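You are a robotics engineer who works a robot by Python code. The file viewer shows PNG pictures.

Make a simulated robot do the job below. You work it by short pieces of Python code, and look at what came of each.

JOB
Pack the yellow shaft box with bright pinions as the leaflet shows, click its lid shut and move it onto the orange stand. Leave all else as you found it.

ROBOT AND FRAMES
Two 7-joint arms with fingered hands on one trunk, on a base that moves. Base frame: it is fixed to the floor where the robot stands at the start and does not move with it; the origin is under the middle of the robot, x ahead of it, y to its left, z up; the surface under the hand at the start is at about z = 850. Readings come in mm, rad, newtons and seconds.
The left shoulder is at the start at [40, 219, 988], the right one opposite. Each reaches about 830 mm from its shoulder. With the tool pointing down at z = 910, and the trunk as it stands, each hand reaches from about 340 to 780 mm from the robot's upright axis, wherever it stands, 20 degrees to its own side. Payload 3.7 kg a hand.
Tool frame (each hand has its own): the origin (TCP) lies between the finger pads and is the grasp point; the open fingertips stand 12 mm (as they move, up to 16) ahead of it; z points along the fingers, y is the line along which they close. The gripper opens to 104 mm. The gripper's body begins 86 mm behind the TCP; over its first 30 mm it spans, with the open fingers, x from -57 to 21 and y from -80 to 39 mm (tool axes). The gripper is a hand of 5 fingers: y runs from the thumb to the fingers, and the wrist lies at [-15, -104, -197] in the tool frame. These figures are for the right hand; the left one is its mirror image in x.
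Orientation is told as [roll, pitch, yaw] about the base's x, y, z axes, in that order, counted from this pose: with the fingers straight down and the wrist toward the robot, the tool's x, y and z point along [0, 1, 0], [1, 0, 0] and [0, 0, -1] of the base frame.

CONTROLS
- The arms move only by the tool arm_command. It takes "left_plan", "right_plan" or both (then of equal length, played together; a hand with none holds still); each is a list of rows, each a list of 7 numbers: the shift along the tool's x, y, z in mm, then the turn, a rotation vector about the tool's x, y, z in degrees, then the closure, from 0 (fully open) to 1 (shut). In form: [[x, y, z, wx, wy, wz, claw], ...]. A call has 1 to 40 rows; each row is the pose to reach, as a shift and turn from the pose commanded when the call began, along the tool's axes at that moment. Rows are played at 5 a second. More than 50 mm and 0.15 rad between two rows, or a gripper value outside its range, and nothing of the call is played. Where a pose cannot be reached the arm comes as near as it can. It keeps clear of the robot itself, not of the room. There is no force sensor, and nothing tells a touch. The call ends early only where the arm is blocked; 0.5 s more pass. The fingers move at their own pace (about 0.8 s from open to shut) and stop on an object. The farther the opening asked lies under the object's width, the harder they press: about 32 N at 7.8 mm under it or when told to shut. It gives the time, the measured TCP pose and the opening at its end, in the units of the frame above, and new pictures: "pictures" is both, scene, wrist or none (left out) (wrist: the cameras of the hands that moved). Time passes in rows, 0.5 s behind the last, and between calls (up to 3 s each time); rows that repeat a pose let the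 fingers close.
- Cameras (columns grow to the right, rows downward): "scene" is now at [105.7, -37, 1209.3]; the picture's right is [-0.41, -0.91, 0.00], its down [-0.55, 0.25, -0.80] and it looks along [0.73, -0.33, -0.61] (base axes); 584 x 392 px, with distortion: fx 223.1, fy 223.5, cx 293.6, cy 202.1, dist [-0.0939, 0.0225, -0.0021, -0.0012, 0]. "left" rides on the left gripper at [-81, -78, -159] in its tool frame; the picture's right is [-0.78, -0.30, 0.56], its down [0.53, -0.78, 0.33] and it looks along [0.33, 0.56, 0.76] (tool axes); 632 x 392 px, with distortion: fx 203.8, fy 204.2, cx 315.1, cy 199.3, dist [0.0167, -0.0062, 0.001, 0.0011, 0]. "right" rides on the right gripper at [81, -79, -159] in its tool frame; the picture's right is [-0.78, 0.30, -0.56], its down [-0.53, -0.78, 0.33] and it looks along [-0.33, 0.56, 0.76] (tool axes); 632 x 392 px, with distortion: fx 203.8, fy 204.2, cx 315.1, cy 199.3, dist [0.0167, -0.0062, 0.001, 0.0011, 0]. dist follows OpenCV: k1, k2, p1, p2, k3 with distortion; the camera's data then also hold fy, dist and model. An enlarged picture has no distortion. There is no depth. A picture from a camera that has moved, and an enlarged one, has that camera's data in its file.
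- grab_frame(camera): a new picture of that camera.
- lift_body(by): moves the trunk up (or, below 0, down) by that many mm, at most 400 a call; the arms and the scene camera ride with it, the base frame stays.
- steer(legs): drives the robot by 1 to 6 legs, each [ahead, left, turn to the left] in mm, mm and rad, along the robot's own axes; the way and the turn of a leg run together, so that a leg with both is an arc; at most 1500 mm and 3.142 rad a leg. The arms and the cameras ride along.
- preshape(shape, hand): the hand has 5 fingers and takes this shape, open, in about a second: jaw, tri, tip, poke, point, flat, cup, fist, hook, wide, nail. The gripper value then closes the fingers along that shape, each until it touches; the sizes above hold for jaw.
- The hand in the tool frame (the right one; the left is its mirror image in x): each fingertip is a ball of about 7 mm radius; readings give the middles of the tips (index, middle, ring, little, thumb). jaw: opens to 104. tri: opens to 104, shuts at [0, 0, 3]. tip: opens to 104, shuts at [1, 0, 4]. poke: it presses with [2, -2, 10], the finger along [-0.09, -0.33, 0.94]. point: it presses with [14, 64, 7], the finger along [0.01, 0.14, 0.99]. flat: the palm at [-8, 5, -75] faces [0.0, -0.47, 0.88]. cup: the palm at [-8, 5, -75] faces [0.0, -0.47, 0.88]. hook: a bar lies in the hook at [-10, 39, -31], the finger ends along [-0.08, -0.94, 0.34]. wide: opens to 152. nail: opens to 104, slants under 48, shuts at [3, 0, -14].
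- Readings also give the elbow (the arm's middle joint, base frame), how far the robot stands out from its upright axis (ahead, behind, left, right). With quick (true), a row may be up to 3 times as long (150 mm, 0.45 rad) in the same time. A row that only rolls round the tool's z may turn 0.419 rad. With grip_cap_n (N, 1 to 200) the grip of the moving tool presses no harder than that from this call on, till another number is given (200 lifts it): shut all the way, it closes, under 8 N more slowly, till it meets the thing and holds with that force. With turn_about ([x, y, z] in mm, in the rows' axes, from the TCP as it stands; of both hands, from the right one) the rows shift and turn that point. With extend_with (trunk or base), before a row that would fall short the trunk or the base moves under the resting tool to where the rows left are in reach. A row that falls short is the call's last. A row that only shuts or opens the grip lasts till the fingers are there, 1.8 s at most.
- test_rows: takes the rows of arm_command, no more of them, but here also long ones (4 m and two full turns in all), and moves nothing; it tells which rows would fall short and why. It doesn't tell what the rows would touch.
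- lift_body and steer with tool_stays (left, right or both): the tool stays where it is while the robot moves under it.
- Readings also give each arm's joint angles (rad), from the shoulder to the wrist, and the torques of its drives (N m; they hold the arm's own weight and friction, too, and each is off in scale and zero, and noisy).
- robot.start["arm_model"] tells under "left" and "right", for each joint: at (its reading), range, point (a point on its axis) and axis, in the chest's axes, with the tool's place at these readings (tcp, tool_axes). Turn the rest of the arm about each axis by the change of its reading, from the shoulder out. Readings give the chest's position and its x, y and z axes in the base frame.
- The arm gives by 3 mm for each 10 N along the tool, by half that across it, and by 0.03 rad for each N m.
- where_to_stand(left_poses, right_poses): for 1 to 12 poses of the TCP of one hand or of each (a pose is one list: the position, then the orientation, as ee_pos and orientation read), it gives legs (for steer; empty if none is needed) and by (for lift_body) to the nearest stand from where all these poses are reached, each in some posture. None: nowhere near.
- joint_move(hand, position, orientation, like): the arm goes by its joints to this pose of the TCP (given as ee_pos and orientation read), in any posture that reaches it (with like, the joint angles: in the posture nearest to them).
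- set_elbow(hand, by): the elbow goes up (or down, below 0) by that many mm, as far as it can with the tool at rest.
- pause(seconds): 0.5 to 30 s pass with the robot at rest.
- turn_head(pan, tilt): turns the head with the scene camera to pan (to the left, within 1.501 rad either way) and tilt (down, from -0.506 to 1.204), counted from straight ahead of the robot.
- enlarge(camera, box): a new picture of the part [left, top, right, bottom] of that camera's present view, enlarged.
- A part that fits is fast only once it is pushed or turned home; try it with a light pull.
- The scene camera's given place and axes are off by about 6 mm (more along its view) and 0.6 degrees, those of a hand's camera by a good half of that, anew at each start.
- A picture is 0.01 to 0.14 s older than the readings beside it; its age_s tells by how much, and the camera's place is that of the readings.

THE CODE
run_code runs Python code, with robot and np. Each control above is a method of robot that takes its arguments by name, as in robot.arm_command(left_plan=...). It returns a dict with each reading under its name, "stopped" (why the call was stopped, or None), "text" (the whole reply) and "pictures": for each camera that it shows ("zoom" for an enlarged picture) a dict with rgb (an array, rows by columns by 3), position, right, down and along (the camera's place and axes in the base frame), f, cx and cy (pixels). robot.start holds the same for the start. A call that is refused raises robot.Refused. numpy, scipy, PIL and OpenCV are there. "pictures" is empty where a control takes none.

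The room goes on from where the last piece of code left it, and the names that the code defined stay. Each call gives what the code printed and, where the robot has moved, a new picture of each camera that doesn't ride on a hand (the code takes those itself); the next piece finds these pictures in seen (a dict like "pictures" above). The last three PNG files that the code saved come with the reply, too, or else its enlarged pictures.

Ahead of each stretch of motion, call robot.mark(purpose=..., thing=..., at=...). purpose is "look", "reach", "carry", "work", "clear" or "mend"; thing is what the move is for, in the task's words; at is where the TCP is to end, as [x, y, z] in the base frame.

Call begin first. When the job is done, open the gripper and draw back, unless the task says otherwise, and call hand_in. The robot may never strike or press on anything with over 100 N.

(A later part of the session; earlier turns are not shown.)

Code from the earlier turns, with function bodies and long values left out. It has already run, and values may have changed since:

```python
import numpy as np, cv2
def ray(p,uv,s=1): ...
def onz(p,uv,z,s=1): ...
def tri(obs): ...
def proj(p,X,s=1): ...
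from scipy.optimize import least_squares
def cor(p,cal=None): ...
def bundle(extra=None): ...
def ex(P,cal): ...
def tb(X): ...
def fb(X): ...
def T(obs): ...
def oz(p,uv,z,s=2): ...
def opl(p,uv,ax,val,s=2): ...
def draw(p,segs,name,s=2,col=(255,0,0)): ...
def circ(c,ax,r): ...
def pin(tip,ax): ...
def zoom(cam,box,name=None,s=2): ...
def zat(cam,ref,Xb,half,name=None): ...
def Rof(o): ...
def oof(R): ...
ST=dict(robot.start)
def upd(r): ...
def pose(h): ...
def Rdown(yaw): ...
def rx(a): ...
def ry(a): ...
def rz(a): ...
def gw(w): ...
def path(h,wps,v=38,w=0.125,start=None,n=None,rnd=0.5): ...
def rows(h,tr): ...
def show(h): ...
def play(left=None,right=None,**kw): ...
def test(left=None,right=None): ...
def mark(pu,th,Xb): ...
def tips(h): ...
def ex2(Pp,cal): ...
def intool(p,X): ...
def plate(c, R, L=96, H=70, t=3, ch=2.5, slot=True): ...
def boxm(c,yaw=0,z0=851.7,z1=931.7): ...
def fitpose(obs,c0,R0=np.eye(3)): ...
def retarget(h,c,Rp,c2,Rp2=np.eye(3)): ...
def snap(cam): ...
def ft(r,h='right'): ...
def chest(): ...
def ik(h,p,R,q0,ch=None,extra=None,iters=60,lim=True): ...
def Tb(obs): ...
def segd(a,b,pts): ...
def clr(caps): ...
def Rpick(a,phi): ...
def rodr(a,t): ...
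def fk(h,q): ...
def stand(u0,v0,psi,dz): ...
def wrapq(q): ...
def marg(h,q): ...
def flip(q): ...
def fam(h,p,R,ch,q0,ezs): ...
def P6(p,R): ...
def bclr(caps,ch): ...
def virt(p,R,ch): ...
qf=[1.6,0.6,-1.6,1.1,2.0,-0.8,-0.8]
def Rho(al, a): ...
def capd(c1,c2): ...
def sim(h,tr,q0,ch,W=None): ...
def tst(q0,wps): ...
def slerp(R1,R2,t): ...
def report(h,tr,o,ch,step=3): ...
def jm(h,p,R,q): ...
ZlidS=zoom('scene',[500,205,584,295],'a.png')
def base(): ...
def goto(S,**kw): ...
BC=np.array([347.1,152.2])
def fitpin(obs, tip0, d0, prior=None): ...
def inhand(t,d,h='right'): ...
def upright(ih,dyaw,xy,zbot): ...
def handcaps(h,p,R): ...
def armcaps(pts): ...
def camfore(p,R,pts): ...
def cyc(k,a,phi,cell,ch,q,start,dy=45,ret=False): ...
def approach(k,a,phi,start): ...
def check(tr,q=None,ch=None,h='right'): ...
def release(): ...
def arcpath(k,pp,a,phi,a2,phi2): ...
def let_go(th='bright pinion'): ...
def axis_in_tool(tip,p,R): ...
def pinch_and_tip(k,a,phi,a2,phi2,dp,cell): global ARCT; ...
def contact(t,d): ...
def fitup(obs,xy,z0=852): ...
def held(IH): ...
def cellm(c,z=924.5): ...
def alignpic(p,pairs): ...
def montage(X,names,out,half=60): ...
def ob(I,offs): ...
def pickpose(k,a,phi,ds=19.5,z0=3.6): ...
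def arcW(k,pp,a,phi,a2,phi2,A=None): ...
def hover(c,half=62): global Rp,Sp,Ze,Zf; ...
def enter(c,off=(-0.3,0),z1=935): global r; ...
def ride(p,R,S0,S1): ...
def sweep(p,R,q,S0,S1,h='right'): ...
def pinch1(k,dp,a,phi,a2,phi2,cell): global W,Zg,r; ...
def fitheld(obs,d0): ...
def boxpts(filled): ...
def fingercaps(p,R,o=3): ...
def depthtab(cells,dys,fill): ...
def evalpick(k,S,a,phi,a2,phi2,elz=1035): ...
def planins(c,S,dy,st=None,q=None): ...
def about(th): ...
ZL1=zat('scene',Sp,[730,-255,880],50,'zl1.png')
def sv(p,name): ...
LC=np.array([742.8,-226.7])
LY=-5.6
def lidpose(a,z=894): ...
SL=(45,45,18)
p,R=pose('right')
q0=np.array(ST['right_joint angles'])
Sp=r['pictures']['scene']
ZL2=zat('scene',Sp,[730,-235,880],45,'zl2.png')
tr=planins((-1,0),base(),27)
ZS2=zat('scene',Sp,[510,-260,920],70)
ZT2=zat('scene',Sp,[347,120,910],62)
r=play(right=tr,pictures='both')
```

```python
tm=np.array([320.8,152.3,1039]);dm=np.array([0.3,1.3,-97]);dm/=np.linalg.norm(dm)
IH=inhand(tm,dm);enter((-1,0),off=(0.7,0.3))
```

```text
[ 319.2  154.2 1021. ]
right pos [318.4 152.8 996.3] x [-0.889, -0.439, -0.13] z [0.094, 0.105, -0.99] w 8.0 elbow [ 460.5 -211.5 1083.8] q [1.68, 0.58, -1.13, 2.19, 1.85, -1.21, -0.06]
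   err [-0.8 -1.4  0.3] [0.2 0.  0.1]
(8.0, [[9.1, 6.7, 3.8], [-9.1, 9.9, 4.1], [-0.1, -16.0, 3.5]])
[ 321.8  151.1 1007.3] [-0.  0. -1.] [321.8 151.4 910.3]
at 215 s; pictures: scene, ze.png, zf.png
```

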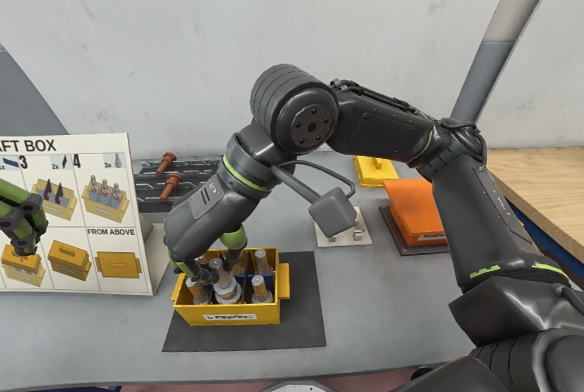

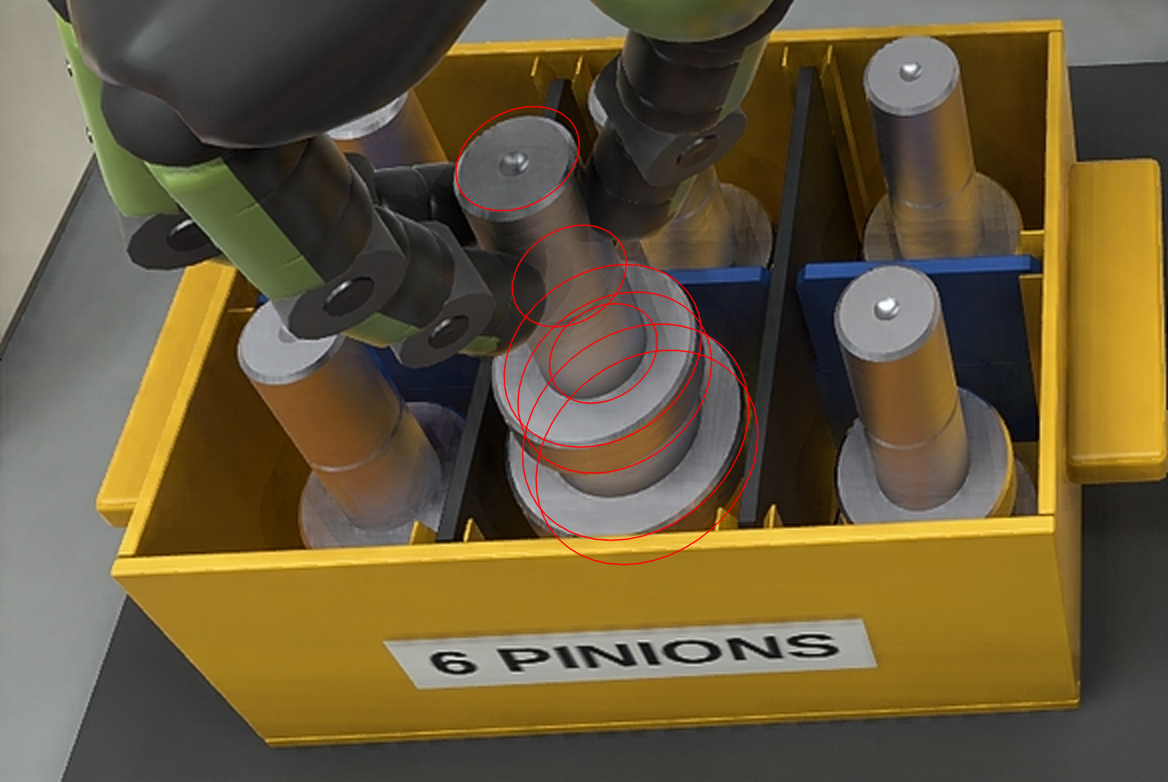

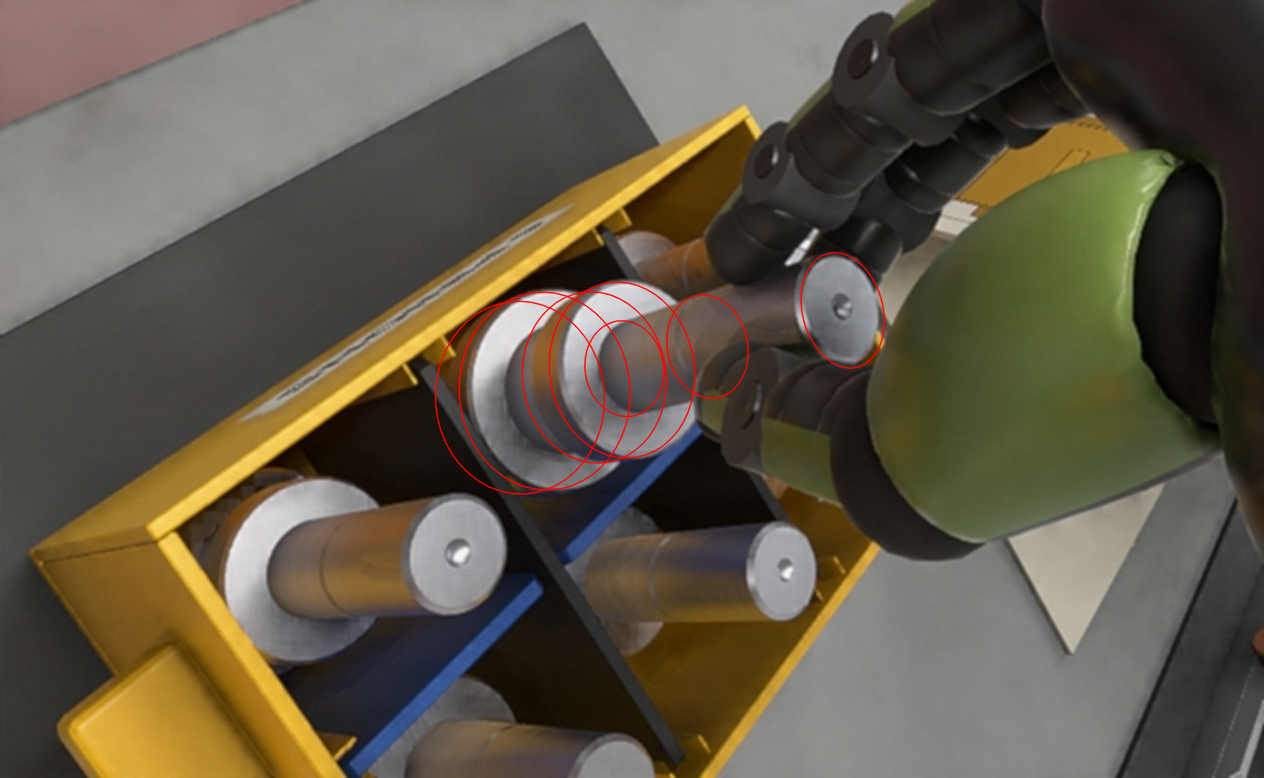

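```python
p,R=pose('right')
r=play(right=path('right',[([p[0]+0.3,p[1],941.5],R,None)],v=17));print(ft(r))
# lid model: x along the long side; points: (sx,sy,part)
LO=[(ZlidS,[((1,1,'t'),(603,201)),((-1,1,'t'),(594,484)),((1,-1,'t'),(1107,369)),((-1,1,'f'),(500,561)),((1,1,'f'),(522,266)),((1,1,'s'),(540,243)),((1,1,'h'),(883,288)),((-1,1,'h'),(902,421)),((-1,-1,'h'),(974,442)),((1,-1,'h'),(948,308))]),
(ZL1,[((1,1,'t'),(631,64)),((-1,1,'t'),(909,432)),((1,-1,'t'),(1128,152)),((-1,1,'f'),(781,529)),((1,1,'f'),(520,146)),((1,1,'s'),(548,118)),((1,1,'h'),(1011,123))]),
(ZL2,[((1,1,'t'),(281,185)),((1,-1,'t'),(668,192)),((-1,1,'t'),(378,516)),((-1,-1,'t'),(837,528)),((-1,1,'f'),(340,638)),((1,1,'s'),(251,252)),((1,1,'h'),(506,187)),((1,-1,'h'),(557,188)),((-1,1,'h'),(562,324)),((-1,-1,'h'),(616,326))])]
def lidpt(x,k):
    cu,cv,yaw,z0,L,Wd,H,e,hs,hl,hw,hh=x;sx,sy,t=k
    a,b,z={'t':(L,Wd,H),'f':(L+e,Wd+e,0),'s':(L+e,Wd+e,hs),'h':(hl,hw,H+hh)}[t]
    return np.r_[cu,cv,z0]+rz(yaw)@[sx*a,sy*b,z]
def f(x): return np.concatenate([proj(cor(p_),fb(lidpt(x,k)),2)[0]-uv for p_,L_ in LO for k,uv in L_])
s=least_squares(f,[743,-227,-5.6,849,78,52,33,3,10,32,8,24],loss='soft_l1');print(np.round(s.x,2).tolist(),np.sqrt((s.fun**2).mean()))
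LX=s.x
sv(ZS2,'zs2.png');sv(ZT2,'zt2.png')
```

```text
right pos [319.6 153.  943.1] x [-0.89, -0.437, -0.132] z [0.096, 0.105, -0.99] w 10.1 elbow [ 456.4 -218.2 1048.6] q [1.56, 0.61, -1.21, 2.26, 1.71, -1.14, -0.06]
   err [0.9 0.2 1.6] [ 0.1 -0.1 -0.1]
(10.1, [[9.2, 6.2, 3.4], [-9.1, 9.9, 4.1], [0.0, -16.8, 1.7]])
[743.3, -227.12, -5.55, 847.22, 77.22, 52.34, 33.53, 3.4, 10.55, 32.95, 6.19, 25.2] 1.6803559573145825
at 217 s; pictures: scene, zs2.png, zt2.png
```

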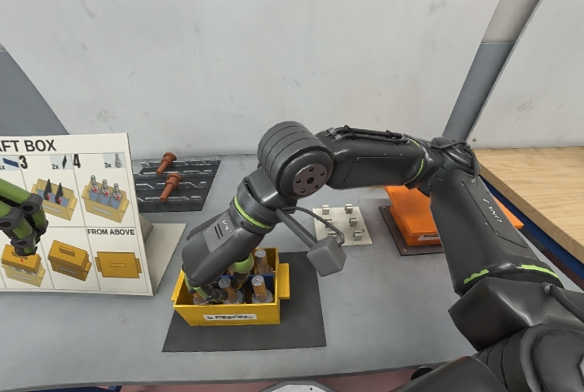

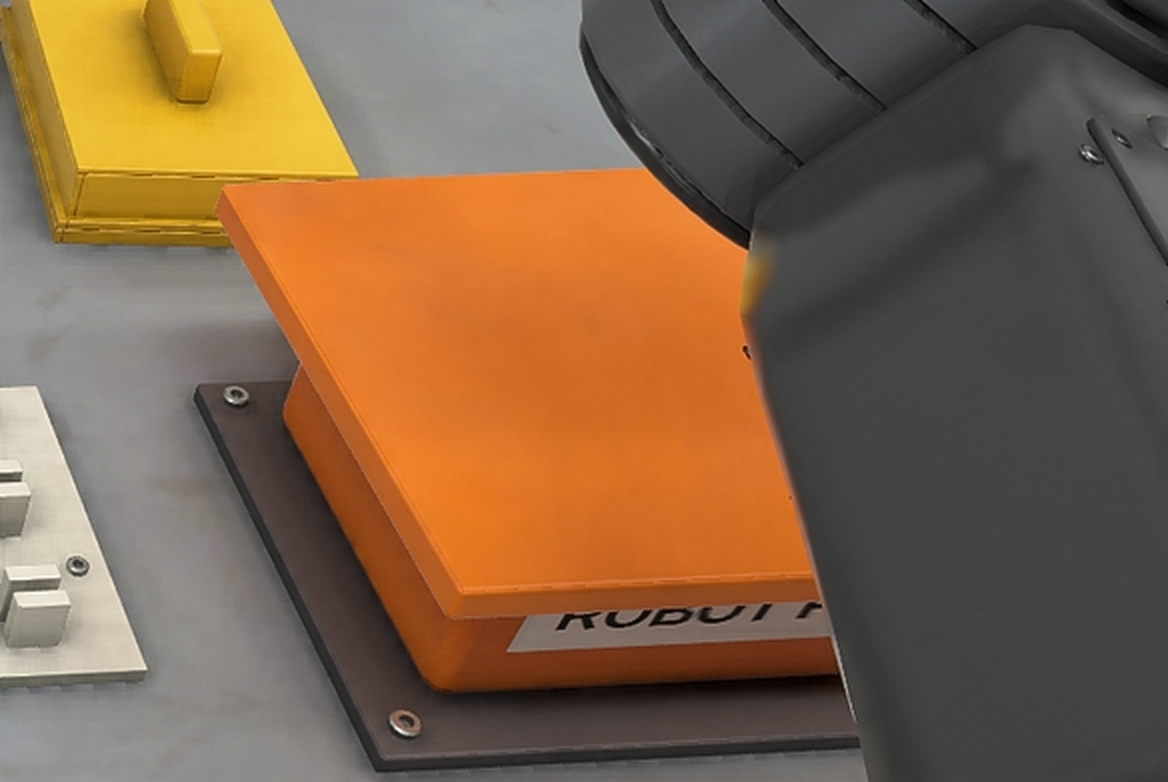

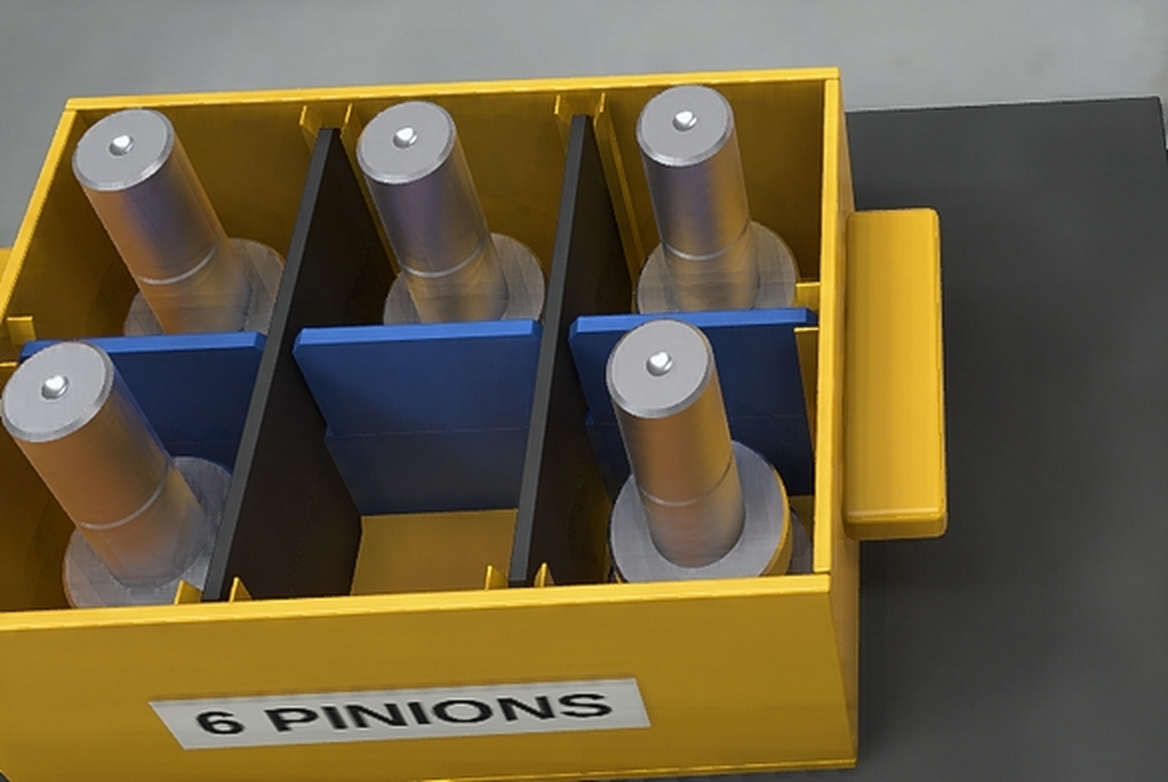

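```python
LC=np.array([742.3,-226.3]);LY=-5.55
aL=12
pl,Rl=lidpose(aL,895.5)
tr0=release()
tr1=path('right',[([400,110,1015],slerp(tr0[-1][1],Rl,0.25),gw(34)),([690,-170,1000],Rl,None),(pl+[-5,0,42],Rl,None)],start=tr0[-1],v=38)
q=check(tr0+tr1);print(np.round(q,2).tolist())
tr2=path('right',[(pl,Rl,None),(pl+[-10,20,60],None,None),(pl+[-70,110,95],None,None)],start=tr1[-1],v=20);q2=check(tr2,q);print(np.round(q2,2).tolist())
Rb=rz(-90-LY)@Rl;pb=np.r_[BC,pl[2]+(932-8-849)]
print('place',pb)
for S in [(-80,152,0),(-60,152,0),(-60,170,8),(-40,200,5),(-100,152,0)]:
    p1,R1=ride(tr2[-1][0],Rl,base(),S)
    tr3=path('right',[([470,0,1030],slerp(R1,Rb,0.5),None),(pb+[20,-30,55],slerp(R1,Rb,0.95),None),(pb+[0,0,45],Rb,None),(pb,Rb,None)],start=(p1,R1,1),v=36)
    print(S,np.round(p1),end=' ');o=sim('right',tr3,q2,stand(*S,59));q3=check(tr3,q2,stand(*S,59));print('    ',np.round(q3,2).tolist(),np.round(o[-1][2][3]))
```

```text
n 22 arm 125@21 hand 88@21 err 0.000 marg 0.26 q4min 0.69 elz 1049-1076 tops 47 cf -31 body 61
[1.58, 0.93, -1.09, 0.69, 1.8, -1.59, -1.42]
n 13 arm 121@2 hand 84@2 err 0.000 marg 0.43 q4min 0.69 elz 1038-1057 tops 43 cf -29 body 367
[1.58, 1.02, -1.07, 1.29, 1.81, -1.5, -0.91]
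place [347.1 152.2 973.9]
(-80, 152, 0) [ 466. -202.  994.] n 14 arm 243@13 hand 141@13 err 0.000 marg 0.06 q4min 1.34 elz 1058-1150 tops 177 cf 12 body 158
     [1.82, 0.2, -1.41, 1.87, 1.22, -1.91, 1.48] [ 262. -111. 1129.]
(-60, 152, 0) [ 486. -202.  994.] n 14 arm 243@13 hand 141@13 err 0.000 marg 0.04 q4min 1.34 elz 1058-1154 tops 176 cf 12 body 138
     [1.84, 0.2, -1.41, 1.93, 1.25, -1.94, 1.54] [ 281. -110. 1133.]
(-60, 170, 8) [ 530. -104.  994.] n 14 arm 243@13 hand 141@13 err 0.000 marg -0.05 q4min 1.35 elz 1058-1144 tops 169 cf 12 body 136
     [1.82, 0.39, -1.38, 2.08, 1.29, -2.03, 1.61] [ 310. -103. 1124.]
(-40, 200, 5) [ 535. -105.  994.] n 14 arm 243@13 hand 141@13 err 0.000 marg -0.04 q4min 1.35 elz 1057-1147 tops 170 cf 12 body 116
     [1.83, 0.43, -1.36, 2.17, 1.33, -2.01, 1.62] [ 312. -103. 1128.]
(-100, 152, 0) [ 446. -202.  994.] n 14 arm 243@13 hand 141@13 err 0.000 marg 0.09 q4min 1.33 elz 1058-1147 tops 178 cf 12 body 178
     [1.81, 0.2, -1.42, 1.8, 1.18, -1.89, 1.41] [ 243. -111. 1125.]
at 217 s; pictures: none, as the robot has not moved
```

```python
def lidpose(a,z=895.5): 
    R=rz(LY)@ry(-a)@Rdown(-90);return np.r_[LC,z]-3.5*R[:,2],R
def yawpath(R0_,R1_,dyaw,f):
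    # turn about the vertical by dyaw*f and blend the remaining tilt
    return rz(dyaw*f)@slerp(R0_,rz(-dyaw)@R1_,f)
for aL in (6,12):
    pl,Rl=lidpose(aL)
    tr0=release();Rs=tr0[-1][1];DY=-95.55-117
    tr1=path('right',[([370,120,1010],yawpath(Rs,Rl,DY,0.08),gw(34)),([470,20,1010],yawpath(Rs,Rl,DY,0.35),None),([600,-110,1005],yawpath(Rs,Rl,DY,0.65),None),([710,-200,985],yawpath(Rs,Rl,DY,0.92),None),(pl+[-3,0,42],Rl,None)],start=tr0[-1],v=42,w=0.14)
    o=sim('right',tr0+tr1,ST['right_joint angles'],chest());q=check(tr0+tr1);report('right',tr0+tr1,o,chest(),4)
    tr2=path('right',[(pl,Rl,None),(pl+[-5,15,60],None,None),(pl+[-60,110,105],None,None)],start=tr1[-1],v=20);q2=check(tr2,q);print(np.round(q2,2).tolist())
    Rb=rz(90-LY)@Rl;pb=np.r_[BC,pl[2]+(932-8-849)]
    for S in [(-80,152,0),(-50,152,0),(-40,200,5)]:
        p1,R1=ride(tr2[-1][0],Rl,base(),S)
        tr3=path('right',[([440,0,1030],slerp(R1,Rb,0.5),None),(pb+[10,-30,55],slerp(R1,Rb,0.95),None),(pb+[0,0,45],Rb,None),(pb,Rb,None)],start=(p1,R1,1),v=36)
        print(S,np.round(p1),end=' ');o=sim('right',tr3,q2,stand(*S,59));q3=check(tr3,q2,stand(*S,59));print('    ',np.round(q3,2).tolist(),np.round(o[-1][2][3]))
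```

```text
n 32 arm 112@31 hand 36@31 err 0.000 marg -0.03 q4min 0.85 elz 1049-1099 tops 47 cf 44 body 61
0 [320.0, 153.0, 943.0] [1.6, 0.6, -1.2, 2.3, 1.7, -1.1, -0.1] m0.26 el [459.0, -218.0, 1050.0] leaf 140 body 62 
4 [330.0, 146.0, 986.0] [1.7, 0.6, -1.1, 2.2, 1.8, -1.2, -0.0] m0.31 el [456.0, -223.0, 1075.0] leaf 152 body 67 
8 [402.0, 88.0, 1010.0] [1.8, 0.9, -1.1, 2.2, 1.7, -1.3, 0.3] m0.28 el [427.0, -293.0, 1093.0] leaf 188 body 80 
12 [458.0, 32.0, 1010.0] [1.8, 1.0, -1.2, 2.2, 1.5, -1.5, 0.8] m0.26 el [403.0, -329.0, 1099.0] leaf 231 body 116 
16 [521.0, -31.0, 1008.0] [1.8, 1.1, -1.3, 2.2, 1.4, -1.6, 1.1] m0.33 el [389.0, -347.0, 1097.0] leaf 289 body 196 
20 [587.0, -97.0, 1006.0] [1.8, 1.1, -1.4, 2.0, 1.2, -1.8, 1.4] m0.18 el [390.0, -347.0, 1096.0] leaf 230 body 255 
24 [649.0, -150.0, 996.0] [1.8, 1.0, -1.4, 1.7, 1.1, -2.0, 1.7] m0.03 el [408.0, -323.0, 1097.0] leaf 178 body 300 
28 [710.0, -201.0, 982.0] [1.8, 0.8, -1.5, 1.2, 1.0, -2.0, 1.9] m-0.03 el [435.0, -275.0, 1098.0] leaf 88 body 281 
31 [739.0, -226.0, 941.0] [1.7, 0.7, -1.5, 0.9, 0.9, -2.0, 2.0] m0.02 el [451.0, -238.0, 1083.0] leaf 36 body 267 
n 13 arm 109@2 hand 33@2 err 0.000 marg -0.28 q4min 0.84 elz 1065-1108 tops 63 cf 44 body 424
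[1.79, 0.55, -1.44, 1.05, 1.02, -2.29, 2.23]
(-80, 152, 0) [ 476. -205. 1004.] n 19 arm 265@8 hand 151@18 err 0.000 marg -0.27 q4min 1.10 elz 1089-1124 tops 172 cf 44 body 158
     [1.69, 0.37, -1.27, 2.01, 1.16, -1.76, 1.57] [ 258. -165. 1089.]
(-50, 152, 0) [ 506. -205. 1004.] n 19 arm 265@8 hand 151@18 err 0.000 marg -0.29 q4min 1.11 elz 1088-1122 tops 149 cf 44 body 128
     [1.69, 0.36, -1.24, 2.11, 1.19, -1.83, 1.66] [ 289. -162. 1089.]
(-40, 200, 5) [ 545. -107. 1004.] n 19 arm 247@4 hand 151@18 err 0.000 marg -0.29 q4min 1.12 elz 1086-1114 tops 141 cf 44 body 112
     [1.69, 0.62, -1.2, 2.29, 1.27, -1.85, 1.68] [ 298. -159. 1086.]
n 32 arm 132@31 hand 55@31 err 0.000 marg -0.00 q4min 1.02 elz 1049-1096 tops 47 cf 44 body 61
0 [320.0, 153.0, 943.0] [1.6, 0.6, -1.2, 2.3, 1.7, -1.1, -0.1] m0.26 el [459.0, -218.0, 1050.0] leaf 140 body 62 
4 [330.0, 146.0, 986.0] [1.7, 0.6, -1.1, 2.2, 1.8, -1.2, -0.0] m0.31 el [456.0, -223.0, 1075.0] leaf 152 body 68 
8 [401.0, 89.0, 1010.0] [1.7, 0.9, -1.1, 2.2, 1.7, -1.3, 0.3] m0.29 el [427.0, -294.0, 1092.0] leaf 188 body 82 
12 [458.0, 32.0, 1010.0] [1.8, 1.0, -1.2, 2.2, 1.6, -1.4, 0.7] m0.27 el [401.0, -332.0, 1096.0] leaf 232 body 119 
16 [521.0, -31.0, 1008.0] [1.8, 1.1, -1.3, 2.2, 1.4, -1.6, 1.1] m0.33 el [384.0, -355.0, 1093.0] leaf 297 body 197 
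20 [587.0, -97.0, 1006.0] [1.8, 1.1, -1.3, 2.0, 1.2, -1.8, 1.4] m0.23 el [383.0, -356.0, 1091.0] leaf 231 body 254 
24 [649.0, -150.0, 996.0] [1.8, 1.0, -1.4, 1.7, 1.0, -1.9, 1.7] m0.08 el [400.0, -335.0, 1091.0] leaf 182 body 298 
28 [710.0, -201.0, 982.0] [1.8, 0.9, -1.5, 1.3, 0.9, -2.0, 2.0] m-0.00 el [428.0, -292.0, 1091.0] leaf 105 body 288 
31 [739.0, -226.0, 941.0] [1.7, 0.8, -1.5, 1.0, 0.9, -2.0, 2.1] m0.03 el [444.0, -261.0, 1076.0] leaf 55 body 277 
n 13 arm 130@2 hand 52@2 err 0.000 marg -0.27 q4min 1.02 elz 1060-1102 tops 57 cf 44 body 406
[1.77, 0.6, -1.41, 1.19, 0.99, -2.28, 2.34]
(-80, 152, 0) [ 476. -205. 1004.] n 19 arm 281@7 hand 151@18 err 0.000 marg -0.26 q4min 1.23 elz 1078-1118 tops 170 cf 44 body 158
     [1.66, 0.44, -1.25, 2.06, 1.15, -1.69, 1.61] [ 252. -184. 1079.]
(-50, 152, 0) [ 506. -205. 1004.] n 19 arm 280@7 hand 151@18 err 0.000 marg -0.27 q4min 1.24 elz 1078-1116 tops 146 cf 44 body 128
     [1.65, 0.42, -1.22, 2.15, 1.17, -1.75, 1.69] [ 283. -181. 1079.]
(-40, 200, 5) [ 545. -107. 1004.] n 19 arm 252@3 hand 151@18 err 0.000 marg -0.27 q4min 1.25 elz 1077-1107 tops 142 cf 44 body 114
     [1.66, 0.69, -1.17, 2.33, 1.26, -1.76, 1.7] [ 287. -180. 1077.]
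at 217 s; pictures: none, as the robot has not moved
```

```python
Rl=Rdown(LY);pl=np.r_[LC,896.0]
tr0=release();Rs=tr0[-1][1];DY=LY-117
tr1=path('right',[([380,115,1012],yawpath(Rs,Rl,DY,0.12),gw(40)),([540,-50,1012],yawpath(Rs,Rl,DY,0.55),gw(66)),([715,-205,990],yawpath(Rs,Rl,DY,0.95),gw(84)),(pl+[-1,0,42],Rl,None)],start=tr0[-1],v=42,w=0.14)
o=sim('right',tr0+tr1,ST['right_joint angles'],chest());q=check(tr0+tr1);report('right',tr0+tr1,o,chest(),3)
Rb=Rdown(90);pb=np.r_[BC,971]
tr2=path('right',[(pl,Rl,None)],start=tr1[-1],v=20)
tr3=path('right',[(pl+[0,10,50],None,None),(pl+[-20,70,110],rz(8)@Rl,None),([520,30,1030],Rdown(50),None),(pb+[25,-20,52],Rdown(86),None),(pb+[0,0,45],Rb,None),(pb,Rb,None)],start=tr2[-1],v=36)
o=sim('right',tr2+tr3,q,chest());q3=check(tr2+tr3,q);report('right',tr2+tr3,o,chest(),3)
show('left')
```

```text
n 22 arm 190@21 hand 73@21 err 0.000 marg 0.26 q4min 1.35 elz 1049-1083 tops 47 cf 44 body 61
0 [320.0, 153.0, 943.0] [1.6, 0.6, -1.2, 2.3, 1.7, -1.1, -0.1] m0.26 el [459.0, -218.0, 1050.0] leaf 140 body 62 
3 [320.0, 153.0, 979.0] [1.6, 0.6, -1.1, 2.2, 1.8, -1.2, -0.1] m0.31 el [459.0, -212.0, 1071.0] leaf 149 body 63 
6 [390.0, 104.0, 1012.0] [1.7, 0.8, -1.1, 2.1, 1.8, -1.3, 0.0] m0.37 el [438.0, -274.0, 1083.0] leaf 174 body 94 
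9 [462.0, 31.0, 1012.0] [1.7, 1.0, -1.1, 2.1, 1.7, -1.3, 0.2] m0.38 el [399.0, -339.0, 1077.0] leaf 229 body 136 
12 [533.0, -43.0, 1012.0] [1.7, 1.2, -1.2, 2.0, 1.6, -1.4, 0.3] m0.49 el [370.0, -372.0, 1073.0] leaf 275 body 196 
15 [616.0, -117.0, 1002.0] [1.7, 1.2, -1.2, 1.8, 1.4, -1.4, 0.4] m0.58 el [361.0, -382.0, 1068.0] leaf 197 body 287 
18 [700.0, -191.0, 992.0] [1.7, 1.1, -1.3, 1.5, 1.2, -1.4, 0.5] m0.56 el [376.0, -367.0, 1069.0] leaf 117 body 321 
21 [741.0, -226.0, 938.0] [1.6, 1.1, -1.3, 1.3, 1.1, -1.3, 0.6] m0.68 el [384.0, -359.0, 1055.0] leaf 73 body 318 
n 25 arm 189@4 hand 72@3 err 0.000 marg 0.31 q4min 1.35 elz 1041-1097 tops 70 cf 44 body 66
0 [741.0, -226.0, 930.0] [1.6, 1.1, -1.3, 1.4, 1.1, -1.3, 0.6] m0.70 el [384.0, -360.0, 1052.0] leaf 73 body 318 
3 [742.0, -226.0, 896.0] [1.5, 1.1, -1.3, 1.4, 1.1, -1.2, 0.7] m0.77 el [380.0, -364.0, 1042.0] leaf 72 body 320 
6 [735.0, -195.0, 967.0] [1.7, 1.1, -1.3, 1.4, 1.2, -1.4, 0.6] m0.61 el [394.0, -347.0, 1065.0] leaf 79 body 313 
9 [687.0, -124.0, 1010.0] [1.7, 1.0, -1.3, 1.5, 1.3, -1.5, 0.6] m0.52 el [398.0, -341.0, 1078.0] leaf 130 body 309 
12 [611.0, -54.0, 1019.0] [1.7, 1.0, -1.2, 1.8, 1.4, -1.5, 0.5] m0.51 el [397.0, -342.0, 1080.0] leaf 199 body 284 
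15 [535.0, 16.0, 1028.0] [1.7, 1.0, -1.2, 1.9, 1.6, -1.5, 0.5] m0.52 el [411.0, -321.0, 1087.0] leaf 255 body 202 
18 [452.0, 77.0, 1027.0] [1.7, 0.8, -1.1, 2.1, 1.7, -1.4, 0.5] m0.46 el [430.0, -287.0, 1092.0] leaf 184 body 129 
21 [368.0, 136.0, 1021.0] [1.7, 0.6, -1.1, 2.1, 1.8, -1.4, 0.4] m0.40 el [452.0, -225.0, 1098.0] leaf 152 body 76 
24 [347.0, 152.0, 971.0] [1.6, 0.6, -1.2, 2.2, 1.6, -1.3, 0.4] m0.31 el [459.0, -212.0, 1073.0] leaf 133 body 75 
left pos [ 281.6  349.9 1090. ] x [0.829, 0.559, -0.005] z [-0.002, -0.005, -1.0] w 36.9 elbow [  95.6  578.7 1070.2] q [1.61, 1.03, -0.68, 1.97, 2.15, -1.75, -0.08]
at 217 s; pictures: none, as the robot has not moved
```

```python
mark('clear','bright pinion',tr0[-1][0]);r=play(right=tr0)
mark('reach','lid',pl)
Rs=pose('right')[1]
tr1=path('right',[([380,115,1012],yawpath(Rs,Rl,DY,0.12),gw(40)),([540,-50,1012],yawpath(Rs,Rl,DY,0.55),gw(66)),([715,-205,990],yawpath(Rs,Rl,DY,0.95),gw(84)),(pl+[-1,0,36],Rl,None)],v=42,w=0.135)
r=play(right=tr1,pictures='both');print(ft(r))
Sp=r['pictures']['scene'];Rp=r['pictures']['right']
def lidm(c,yaw,z0,Rm=None):
    x=LX;out=[];M=(Rm if Rm is not None else np.eye(3))@rz(yaw)
    for a,b,z in[(x[4],x[5],x[6]),(x[4]+x[7],x[5]+x[7],0),(x[4]+x[7],x[5]+x[7],x[8]),(x[9],x[10],x[6]+x[11])]:
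        out.append(np.array([np.r_[c,z0]+M@[i*a,j*b,z] for i,j in[(1,1),(1,-1),(-1,-1),(-1,1),(1,1)]]))
    return out
ZB6=zat('scene',Sp,[*BC,925],66,'ze.png')
Zh=zat('scene',Sp,[*LC,900],40);draw(Zh,lidm(LC,LY,848.5)+[[x] for x in tips('right')[[0,1,4]]],'zh.png')
Zg=zat('right',Rp,[*LC,895],125);draw(Zg,lidm(LC,LY,848.5)+[[x] for x in tips('right')[[0,1,4]]],'zg.png')
```

```text
right pos [320.5 152.7 977.1] x [-0.89, -0.438, -0.128] z [0.091, 0.105, -0.99] w 24.9 elbow [ 461.1 -211.6 1070.7] q [1.63, 0.59, -1.16, 2.22, 1.79, -1.18, -0.06]
   err [ 0.9 -0.3 -1.8] [-0.1  0.2  0.1]
right pos [ 739.3 -225.9  930.1] x [0.098, 0.995, 0.001] z [-0.001, 0.001, -1.0] w 81.8 elbow [ 385.9 -363.8 1052.6] q [1.55, 1.13, -1.27, 1.38, 1.12, -1.32, 0.65]
   err [-2.   0.4 -1.9] [ 0.1  0.1 -0.1]
(81.8, [[9.4, 49.6, 3.5], [-8.3, 49.1, 4.5], [0.0, -49.7, 3.6]])
at 224 s; pictures: scene, ze.png, zh.png, zg.png
```

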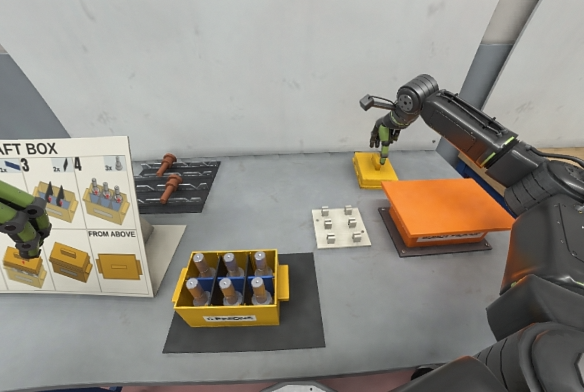

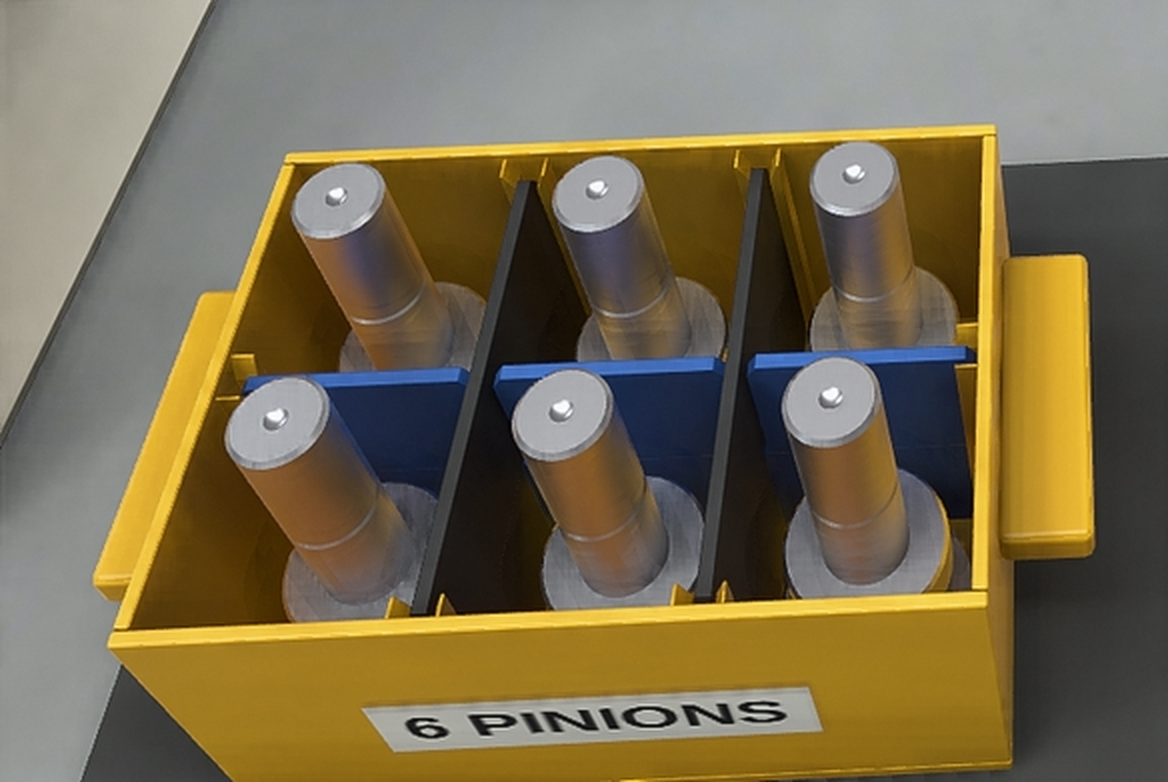

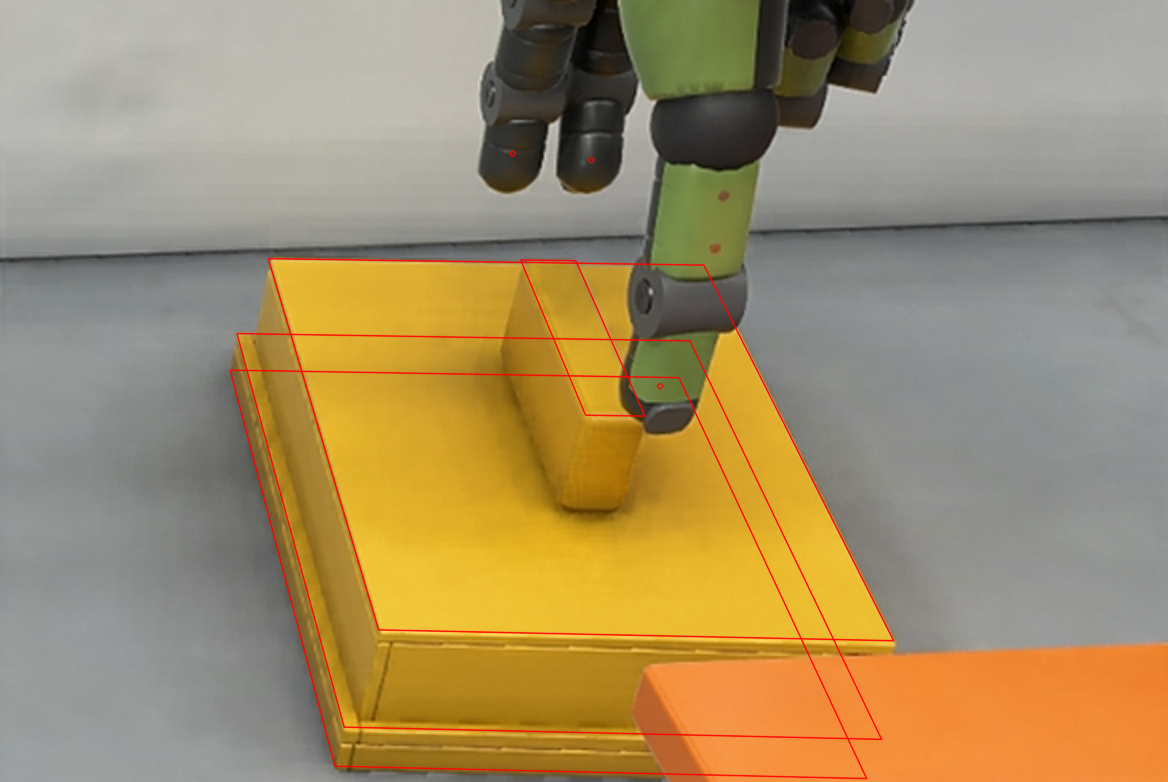

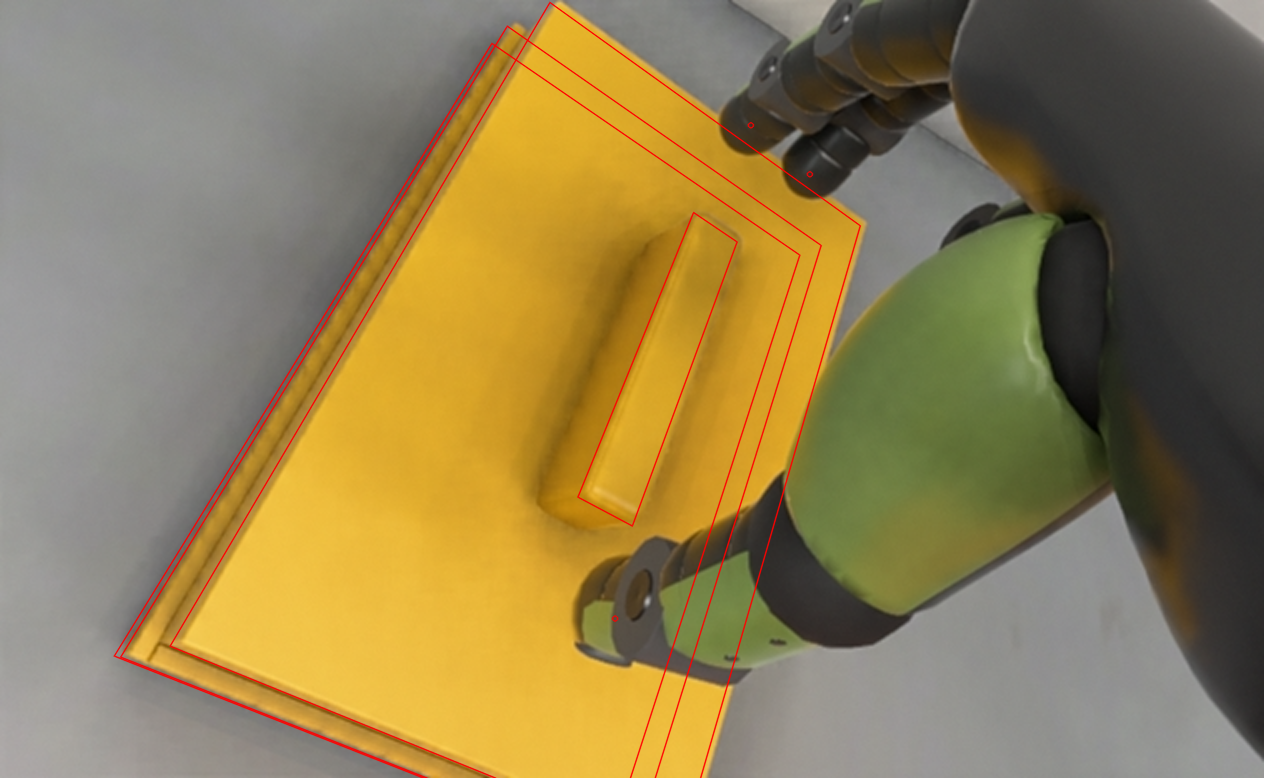

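```python
print([np.round(oz(ZB6,uv,951.5),1).tolist() for uv in [(336,196),(597,189),(854,173),(275,418),(561,410),(830,397)]])
LC=np.array([742.8,-227.2]);pl=np.r_[LC,897.0]
r=play(right=path('right',[(pl,Rl,gw(78))],v=15),pictures='both');print(ft(r))
Sp=r['pictures']['scene'];Rp=r['pictures']['right']
Zh=zat('scene',Sp,[*LC,900],40);draw(Zh,lidm(LC,LY,848.5)+[[x] for x in tips('right')[[0,1,4]]],'zh.png')
Zg=zat('right',Rp,[*LC,895],125);draw(Zg,lidm(LC,LY,848.5)+[[x] for x in tips('right')[[0,1,4]]],'zg.png')
```

```text
[[374.2, 207.1, 951.5], [373.2, 154.2, 951.5], [374.5, 102.1, 951.5], [326.4, 204.6, 951.5], [325.4, 152.2, 951.5], [325.6, 102.9, 951.5]]
right pos [ 744.5 -227.3  896.9] x [0.098, 0.995, 0.001] z [0.001, 0.001, -1.0] w 76.2 elbow [ 381.6 -363.3 1041.8] q [1.48, 1.14, -1.28, 1.38, 1.1, -1.25, 0.67]
   err [ 1.7 -0.1 -0.1] [ 0.1 -0.1 -0.1]
(76.2, [[8.9, 46.1, 3.2], [-9.7, 46.4, 4.4], [0.1, -46.6, 3.6]])
at 225 s; pictures: scene, zh.png, zg.png
```

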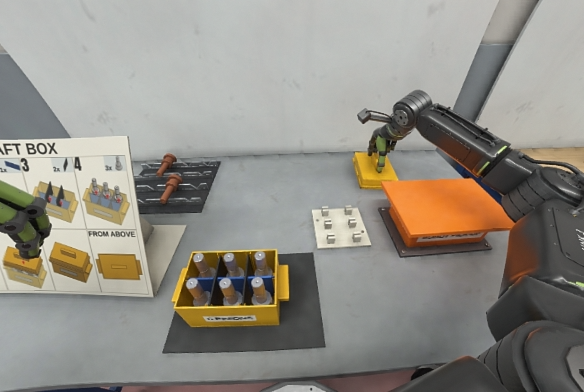

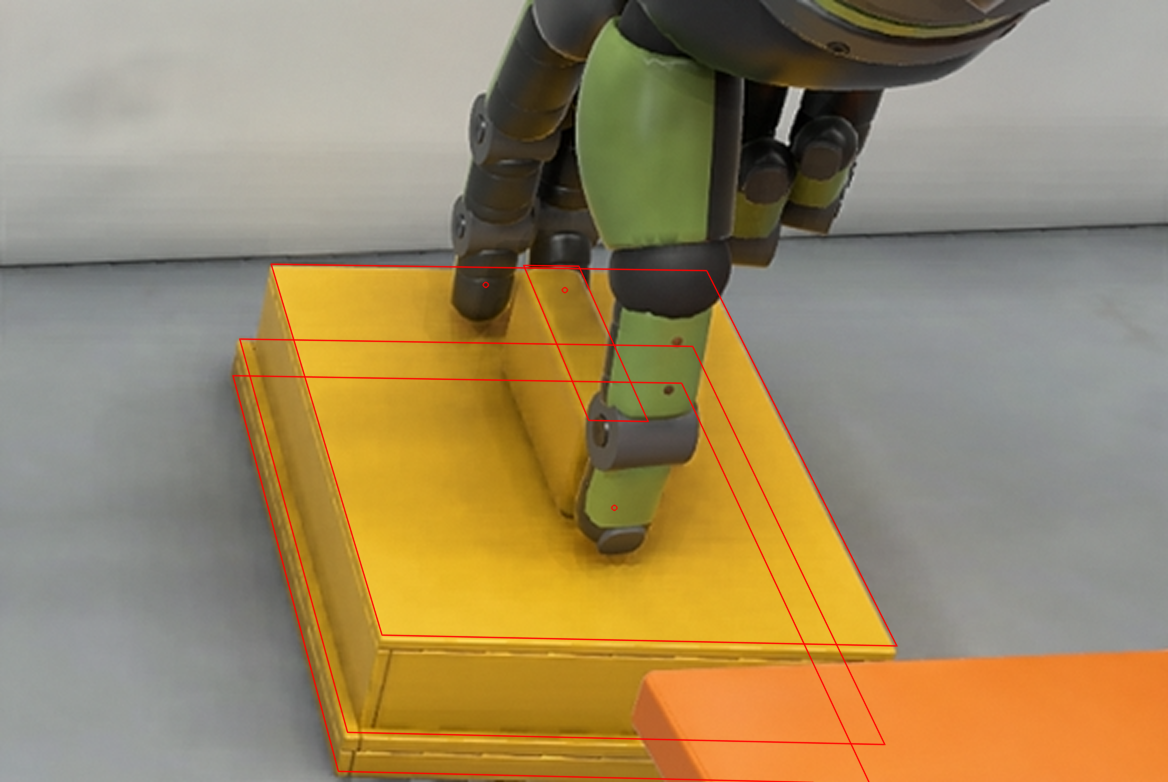

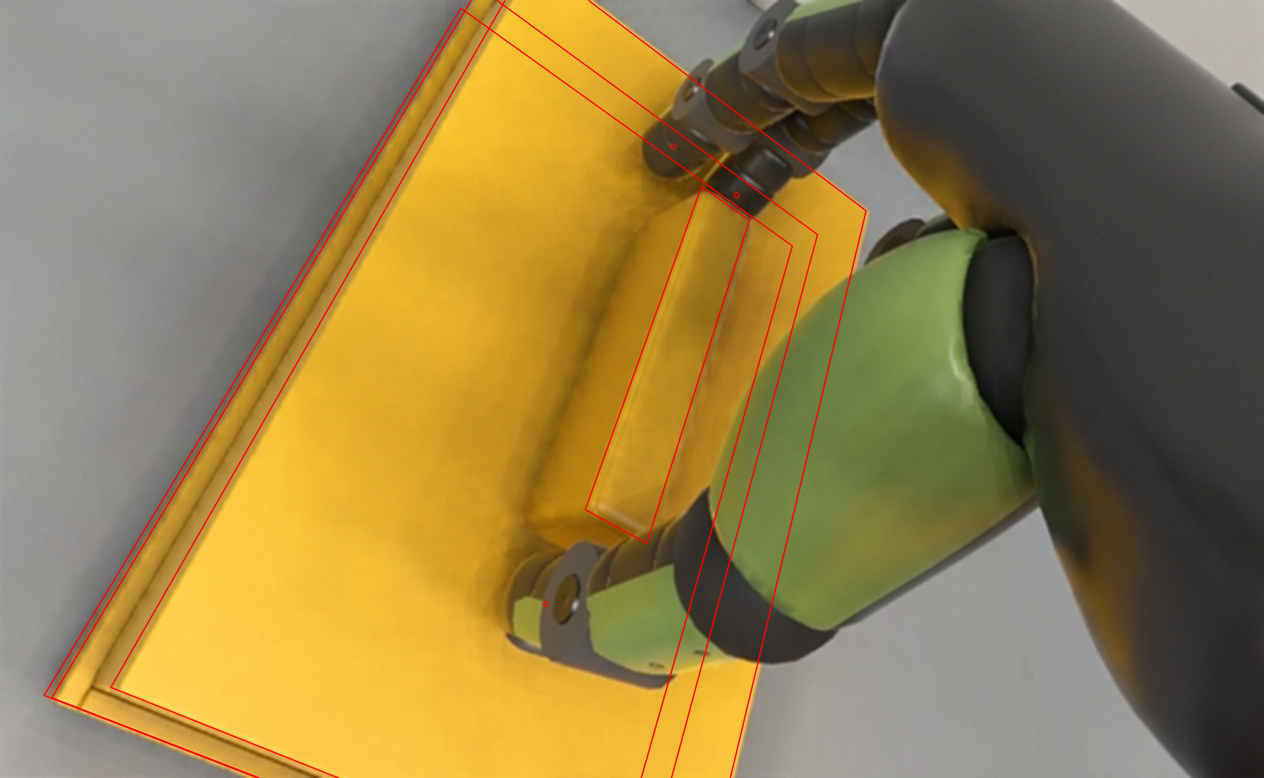

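```python
p,R=pose('right');pg=p+[-1.2,-0.2,-0.5]
r=play(right=[(pg,R,gw(72)),(pg,R,1.0)],grip_cap_n=16,pictures='both');print(ft(r))
Zg=zat('right',r['pictures']['right'],[*LC,895],125);draw(Zg,lidm(LC,LY,848.5)+[[x] for x in tips('right')[[0,1,4]]],'zg0.png')
f=np.array(r['right_fingertips'])
if abs(f[0,1]-f[1,1])<6 and 55<r['right_grip_width']<70:
    p,R=pose('right');LIH=(R.T@(np.r_[LC,848.5]-p),R.T@rz(LY))
    mark('carry','lid',[*BC,972])
    r=play(right=path('right',[(p+[0,0,20],R,None),(p+[-2,8,50],R,None)],v=18),pictures='both');print(ft(r))
    def lidnow():
        p,R=pose('right');return p+R@LIH[0],R@LIH[1]
    c,M=lidnow()
    Zg=zat('right',r['pictures']['right'],c+[0,0,45],140);draw(Zg,lidm(c[:2],0,c[2],M),'zg.png')
    Zh=zat('scene',r['pictures']['scene'],c+[0,0,40],40);draw(Zh,lidm(c[:2],0,c[2],M),'zh.png')
```

```text
right pos [ 743.4 -228.2  897.6] x [0.098, 0.995, 0.001] z [0.001, 0.001, -1.0] w 58.1 elbow [ 380.4 -365.3 1042.8] q [1.48, 1.14, -1.28, 1.39, 1.1, -1.24, 0.68]
   err [ 0.1 -0.7  1.2] [0. 0. 0.]
(58.1, [[8.5, 34.0, 3.6], [-9.4, 40.1, 3.7], [0.6, -37.1, 3.3]])
at 226 s; pictures: scene, zg0.png
```

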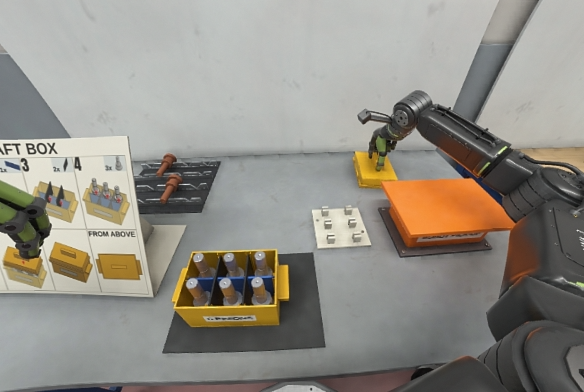

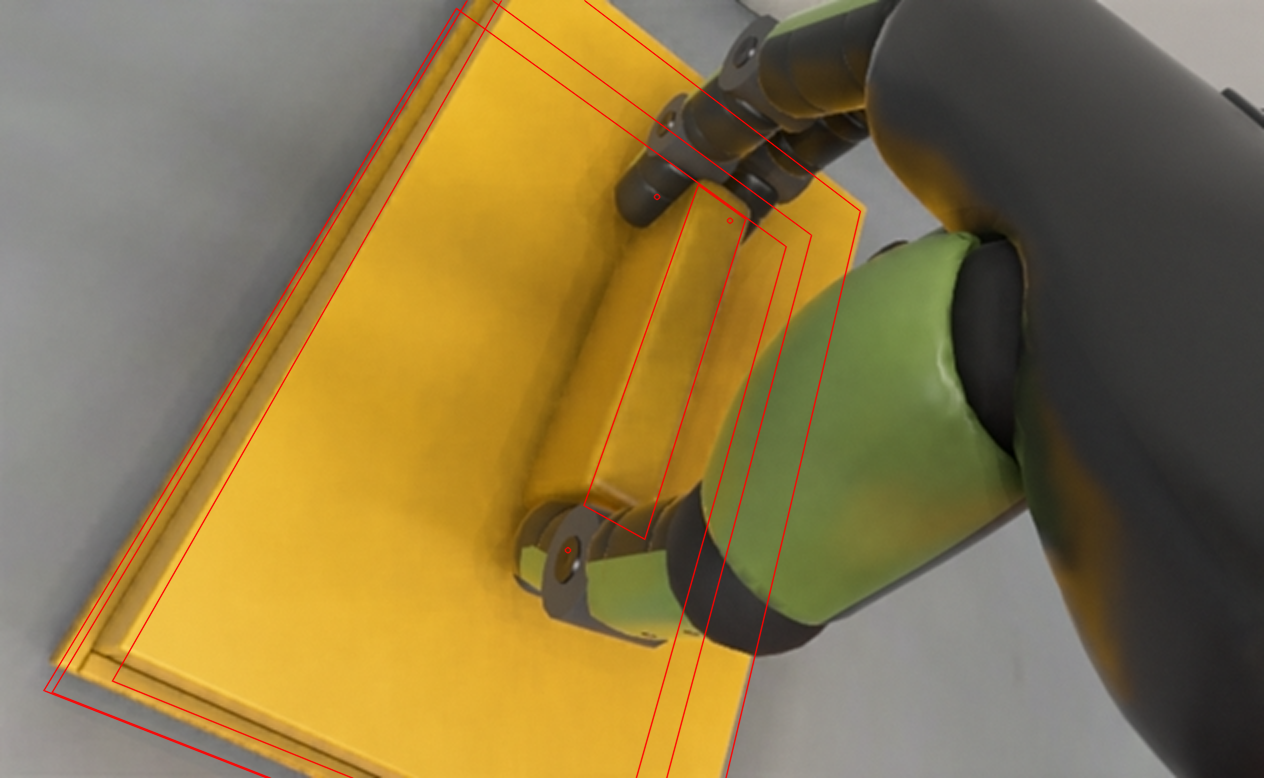

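```python
p,R=pose('right');LIH=(R.T@(np.r_[LC,848.5]-p),R.T@rz(LY))
def lidnow():
    p,R=pose('right');return p+R@LIH[0],R@LIH[1]
mark('carry','lid',[*BC,972])
r=play(right=path('right',[(p+[0,0,28],R,None)],v=14),pictures='both');print(ft(r))
c,M=lidnow()
Zg=zat('right',r['pictures']['right'],c+[-10,10,35],160);draw(Zg,lidm(c[:2],0,c[2],M),'zg.png')
Zh=zat('scene',r['pictures']['scene'],c+[0,0,35],40);draw(Zh,lidm(c[:2],0,c[2],M),'zh.png')
```

```text
right pos [ 742.1 -227.8  925.2] x [0.098, 0.995, 0.001] z [-0.001, 0.001, -1.0] w 57.0 elbow [ 380.3 -362.1 1054.5] q [1.55, 1.13, -1.29, 1.37, 1.13, -1.3, 0.65]
   err [-1.3  0.4 -0.4] [0.  0.1 0. ]
(57.0, [[8.4, 34.8, 4.2], [-10.4, 40.1, 4.3], [0.2, -36.0, 3.0]])
at 227 s; pictures: scene, zg.png, zh.png
```

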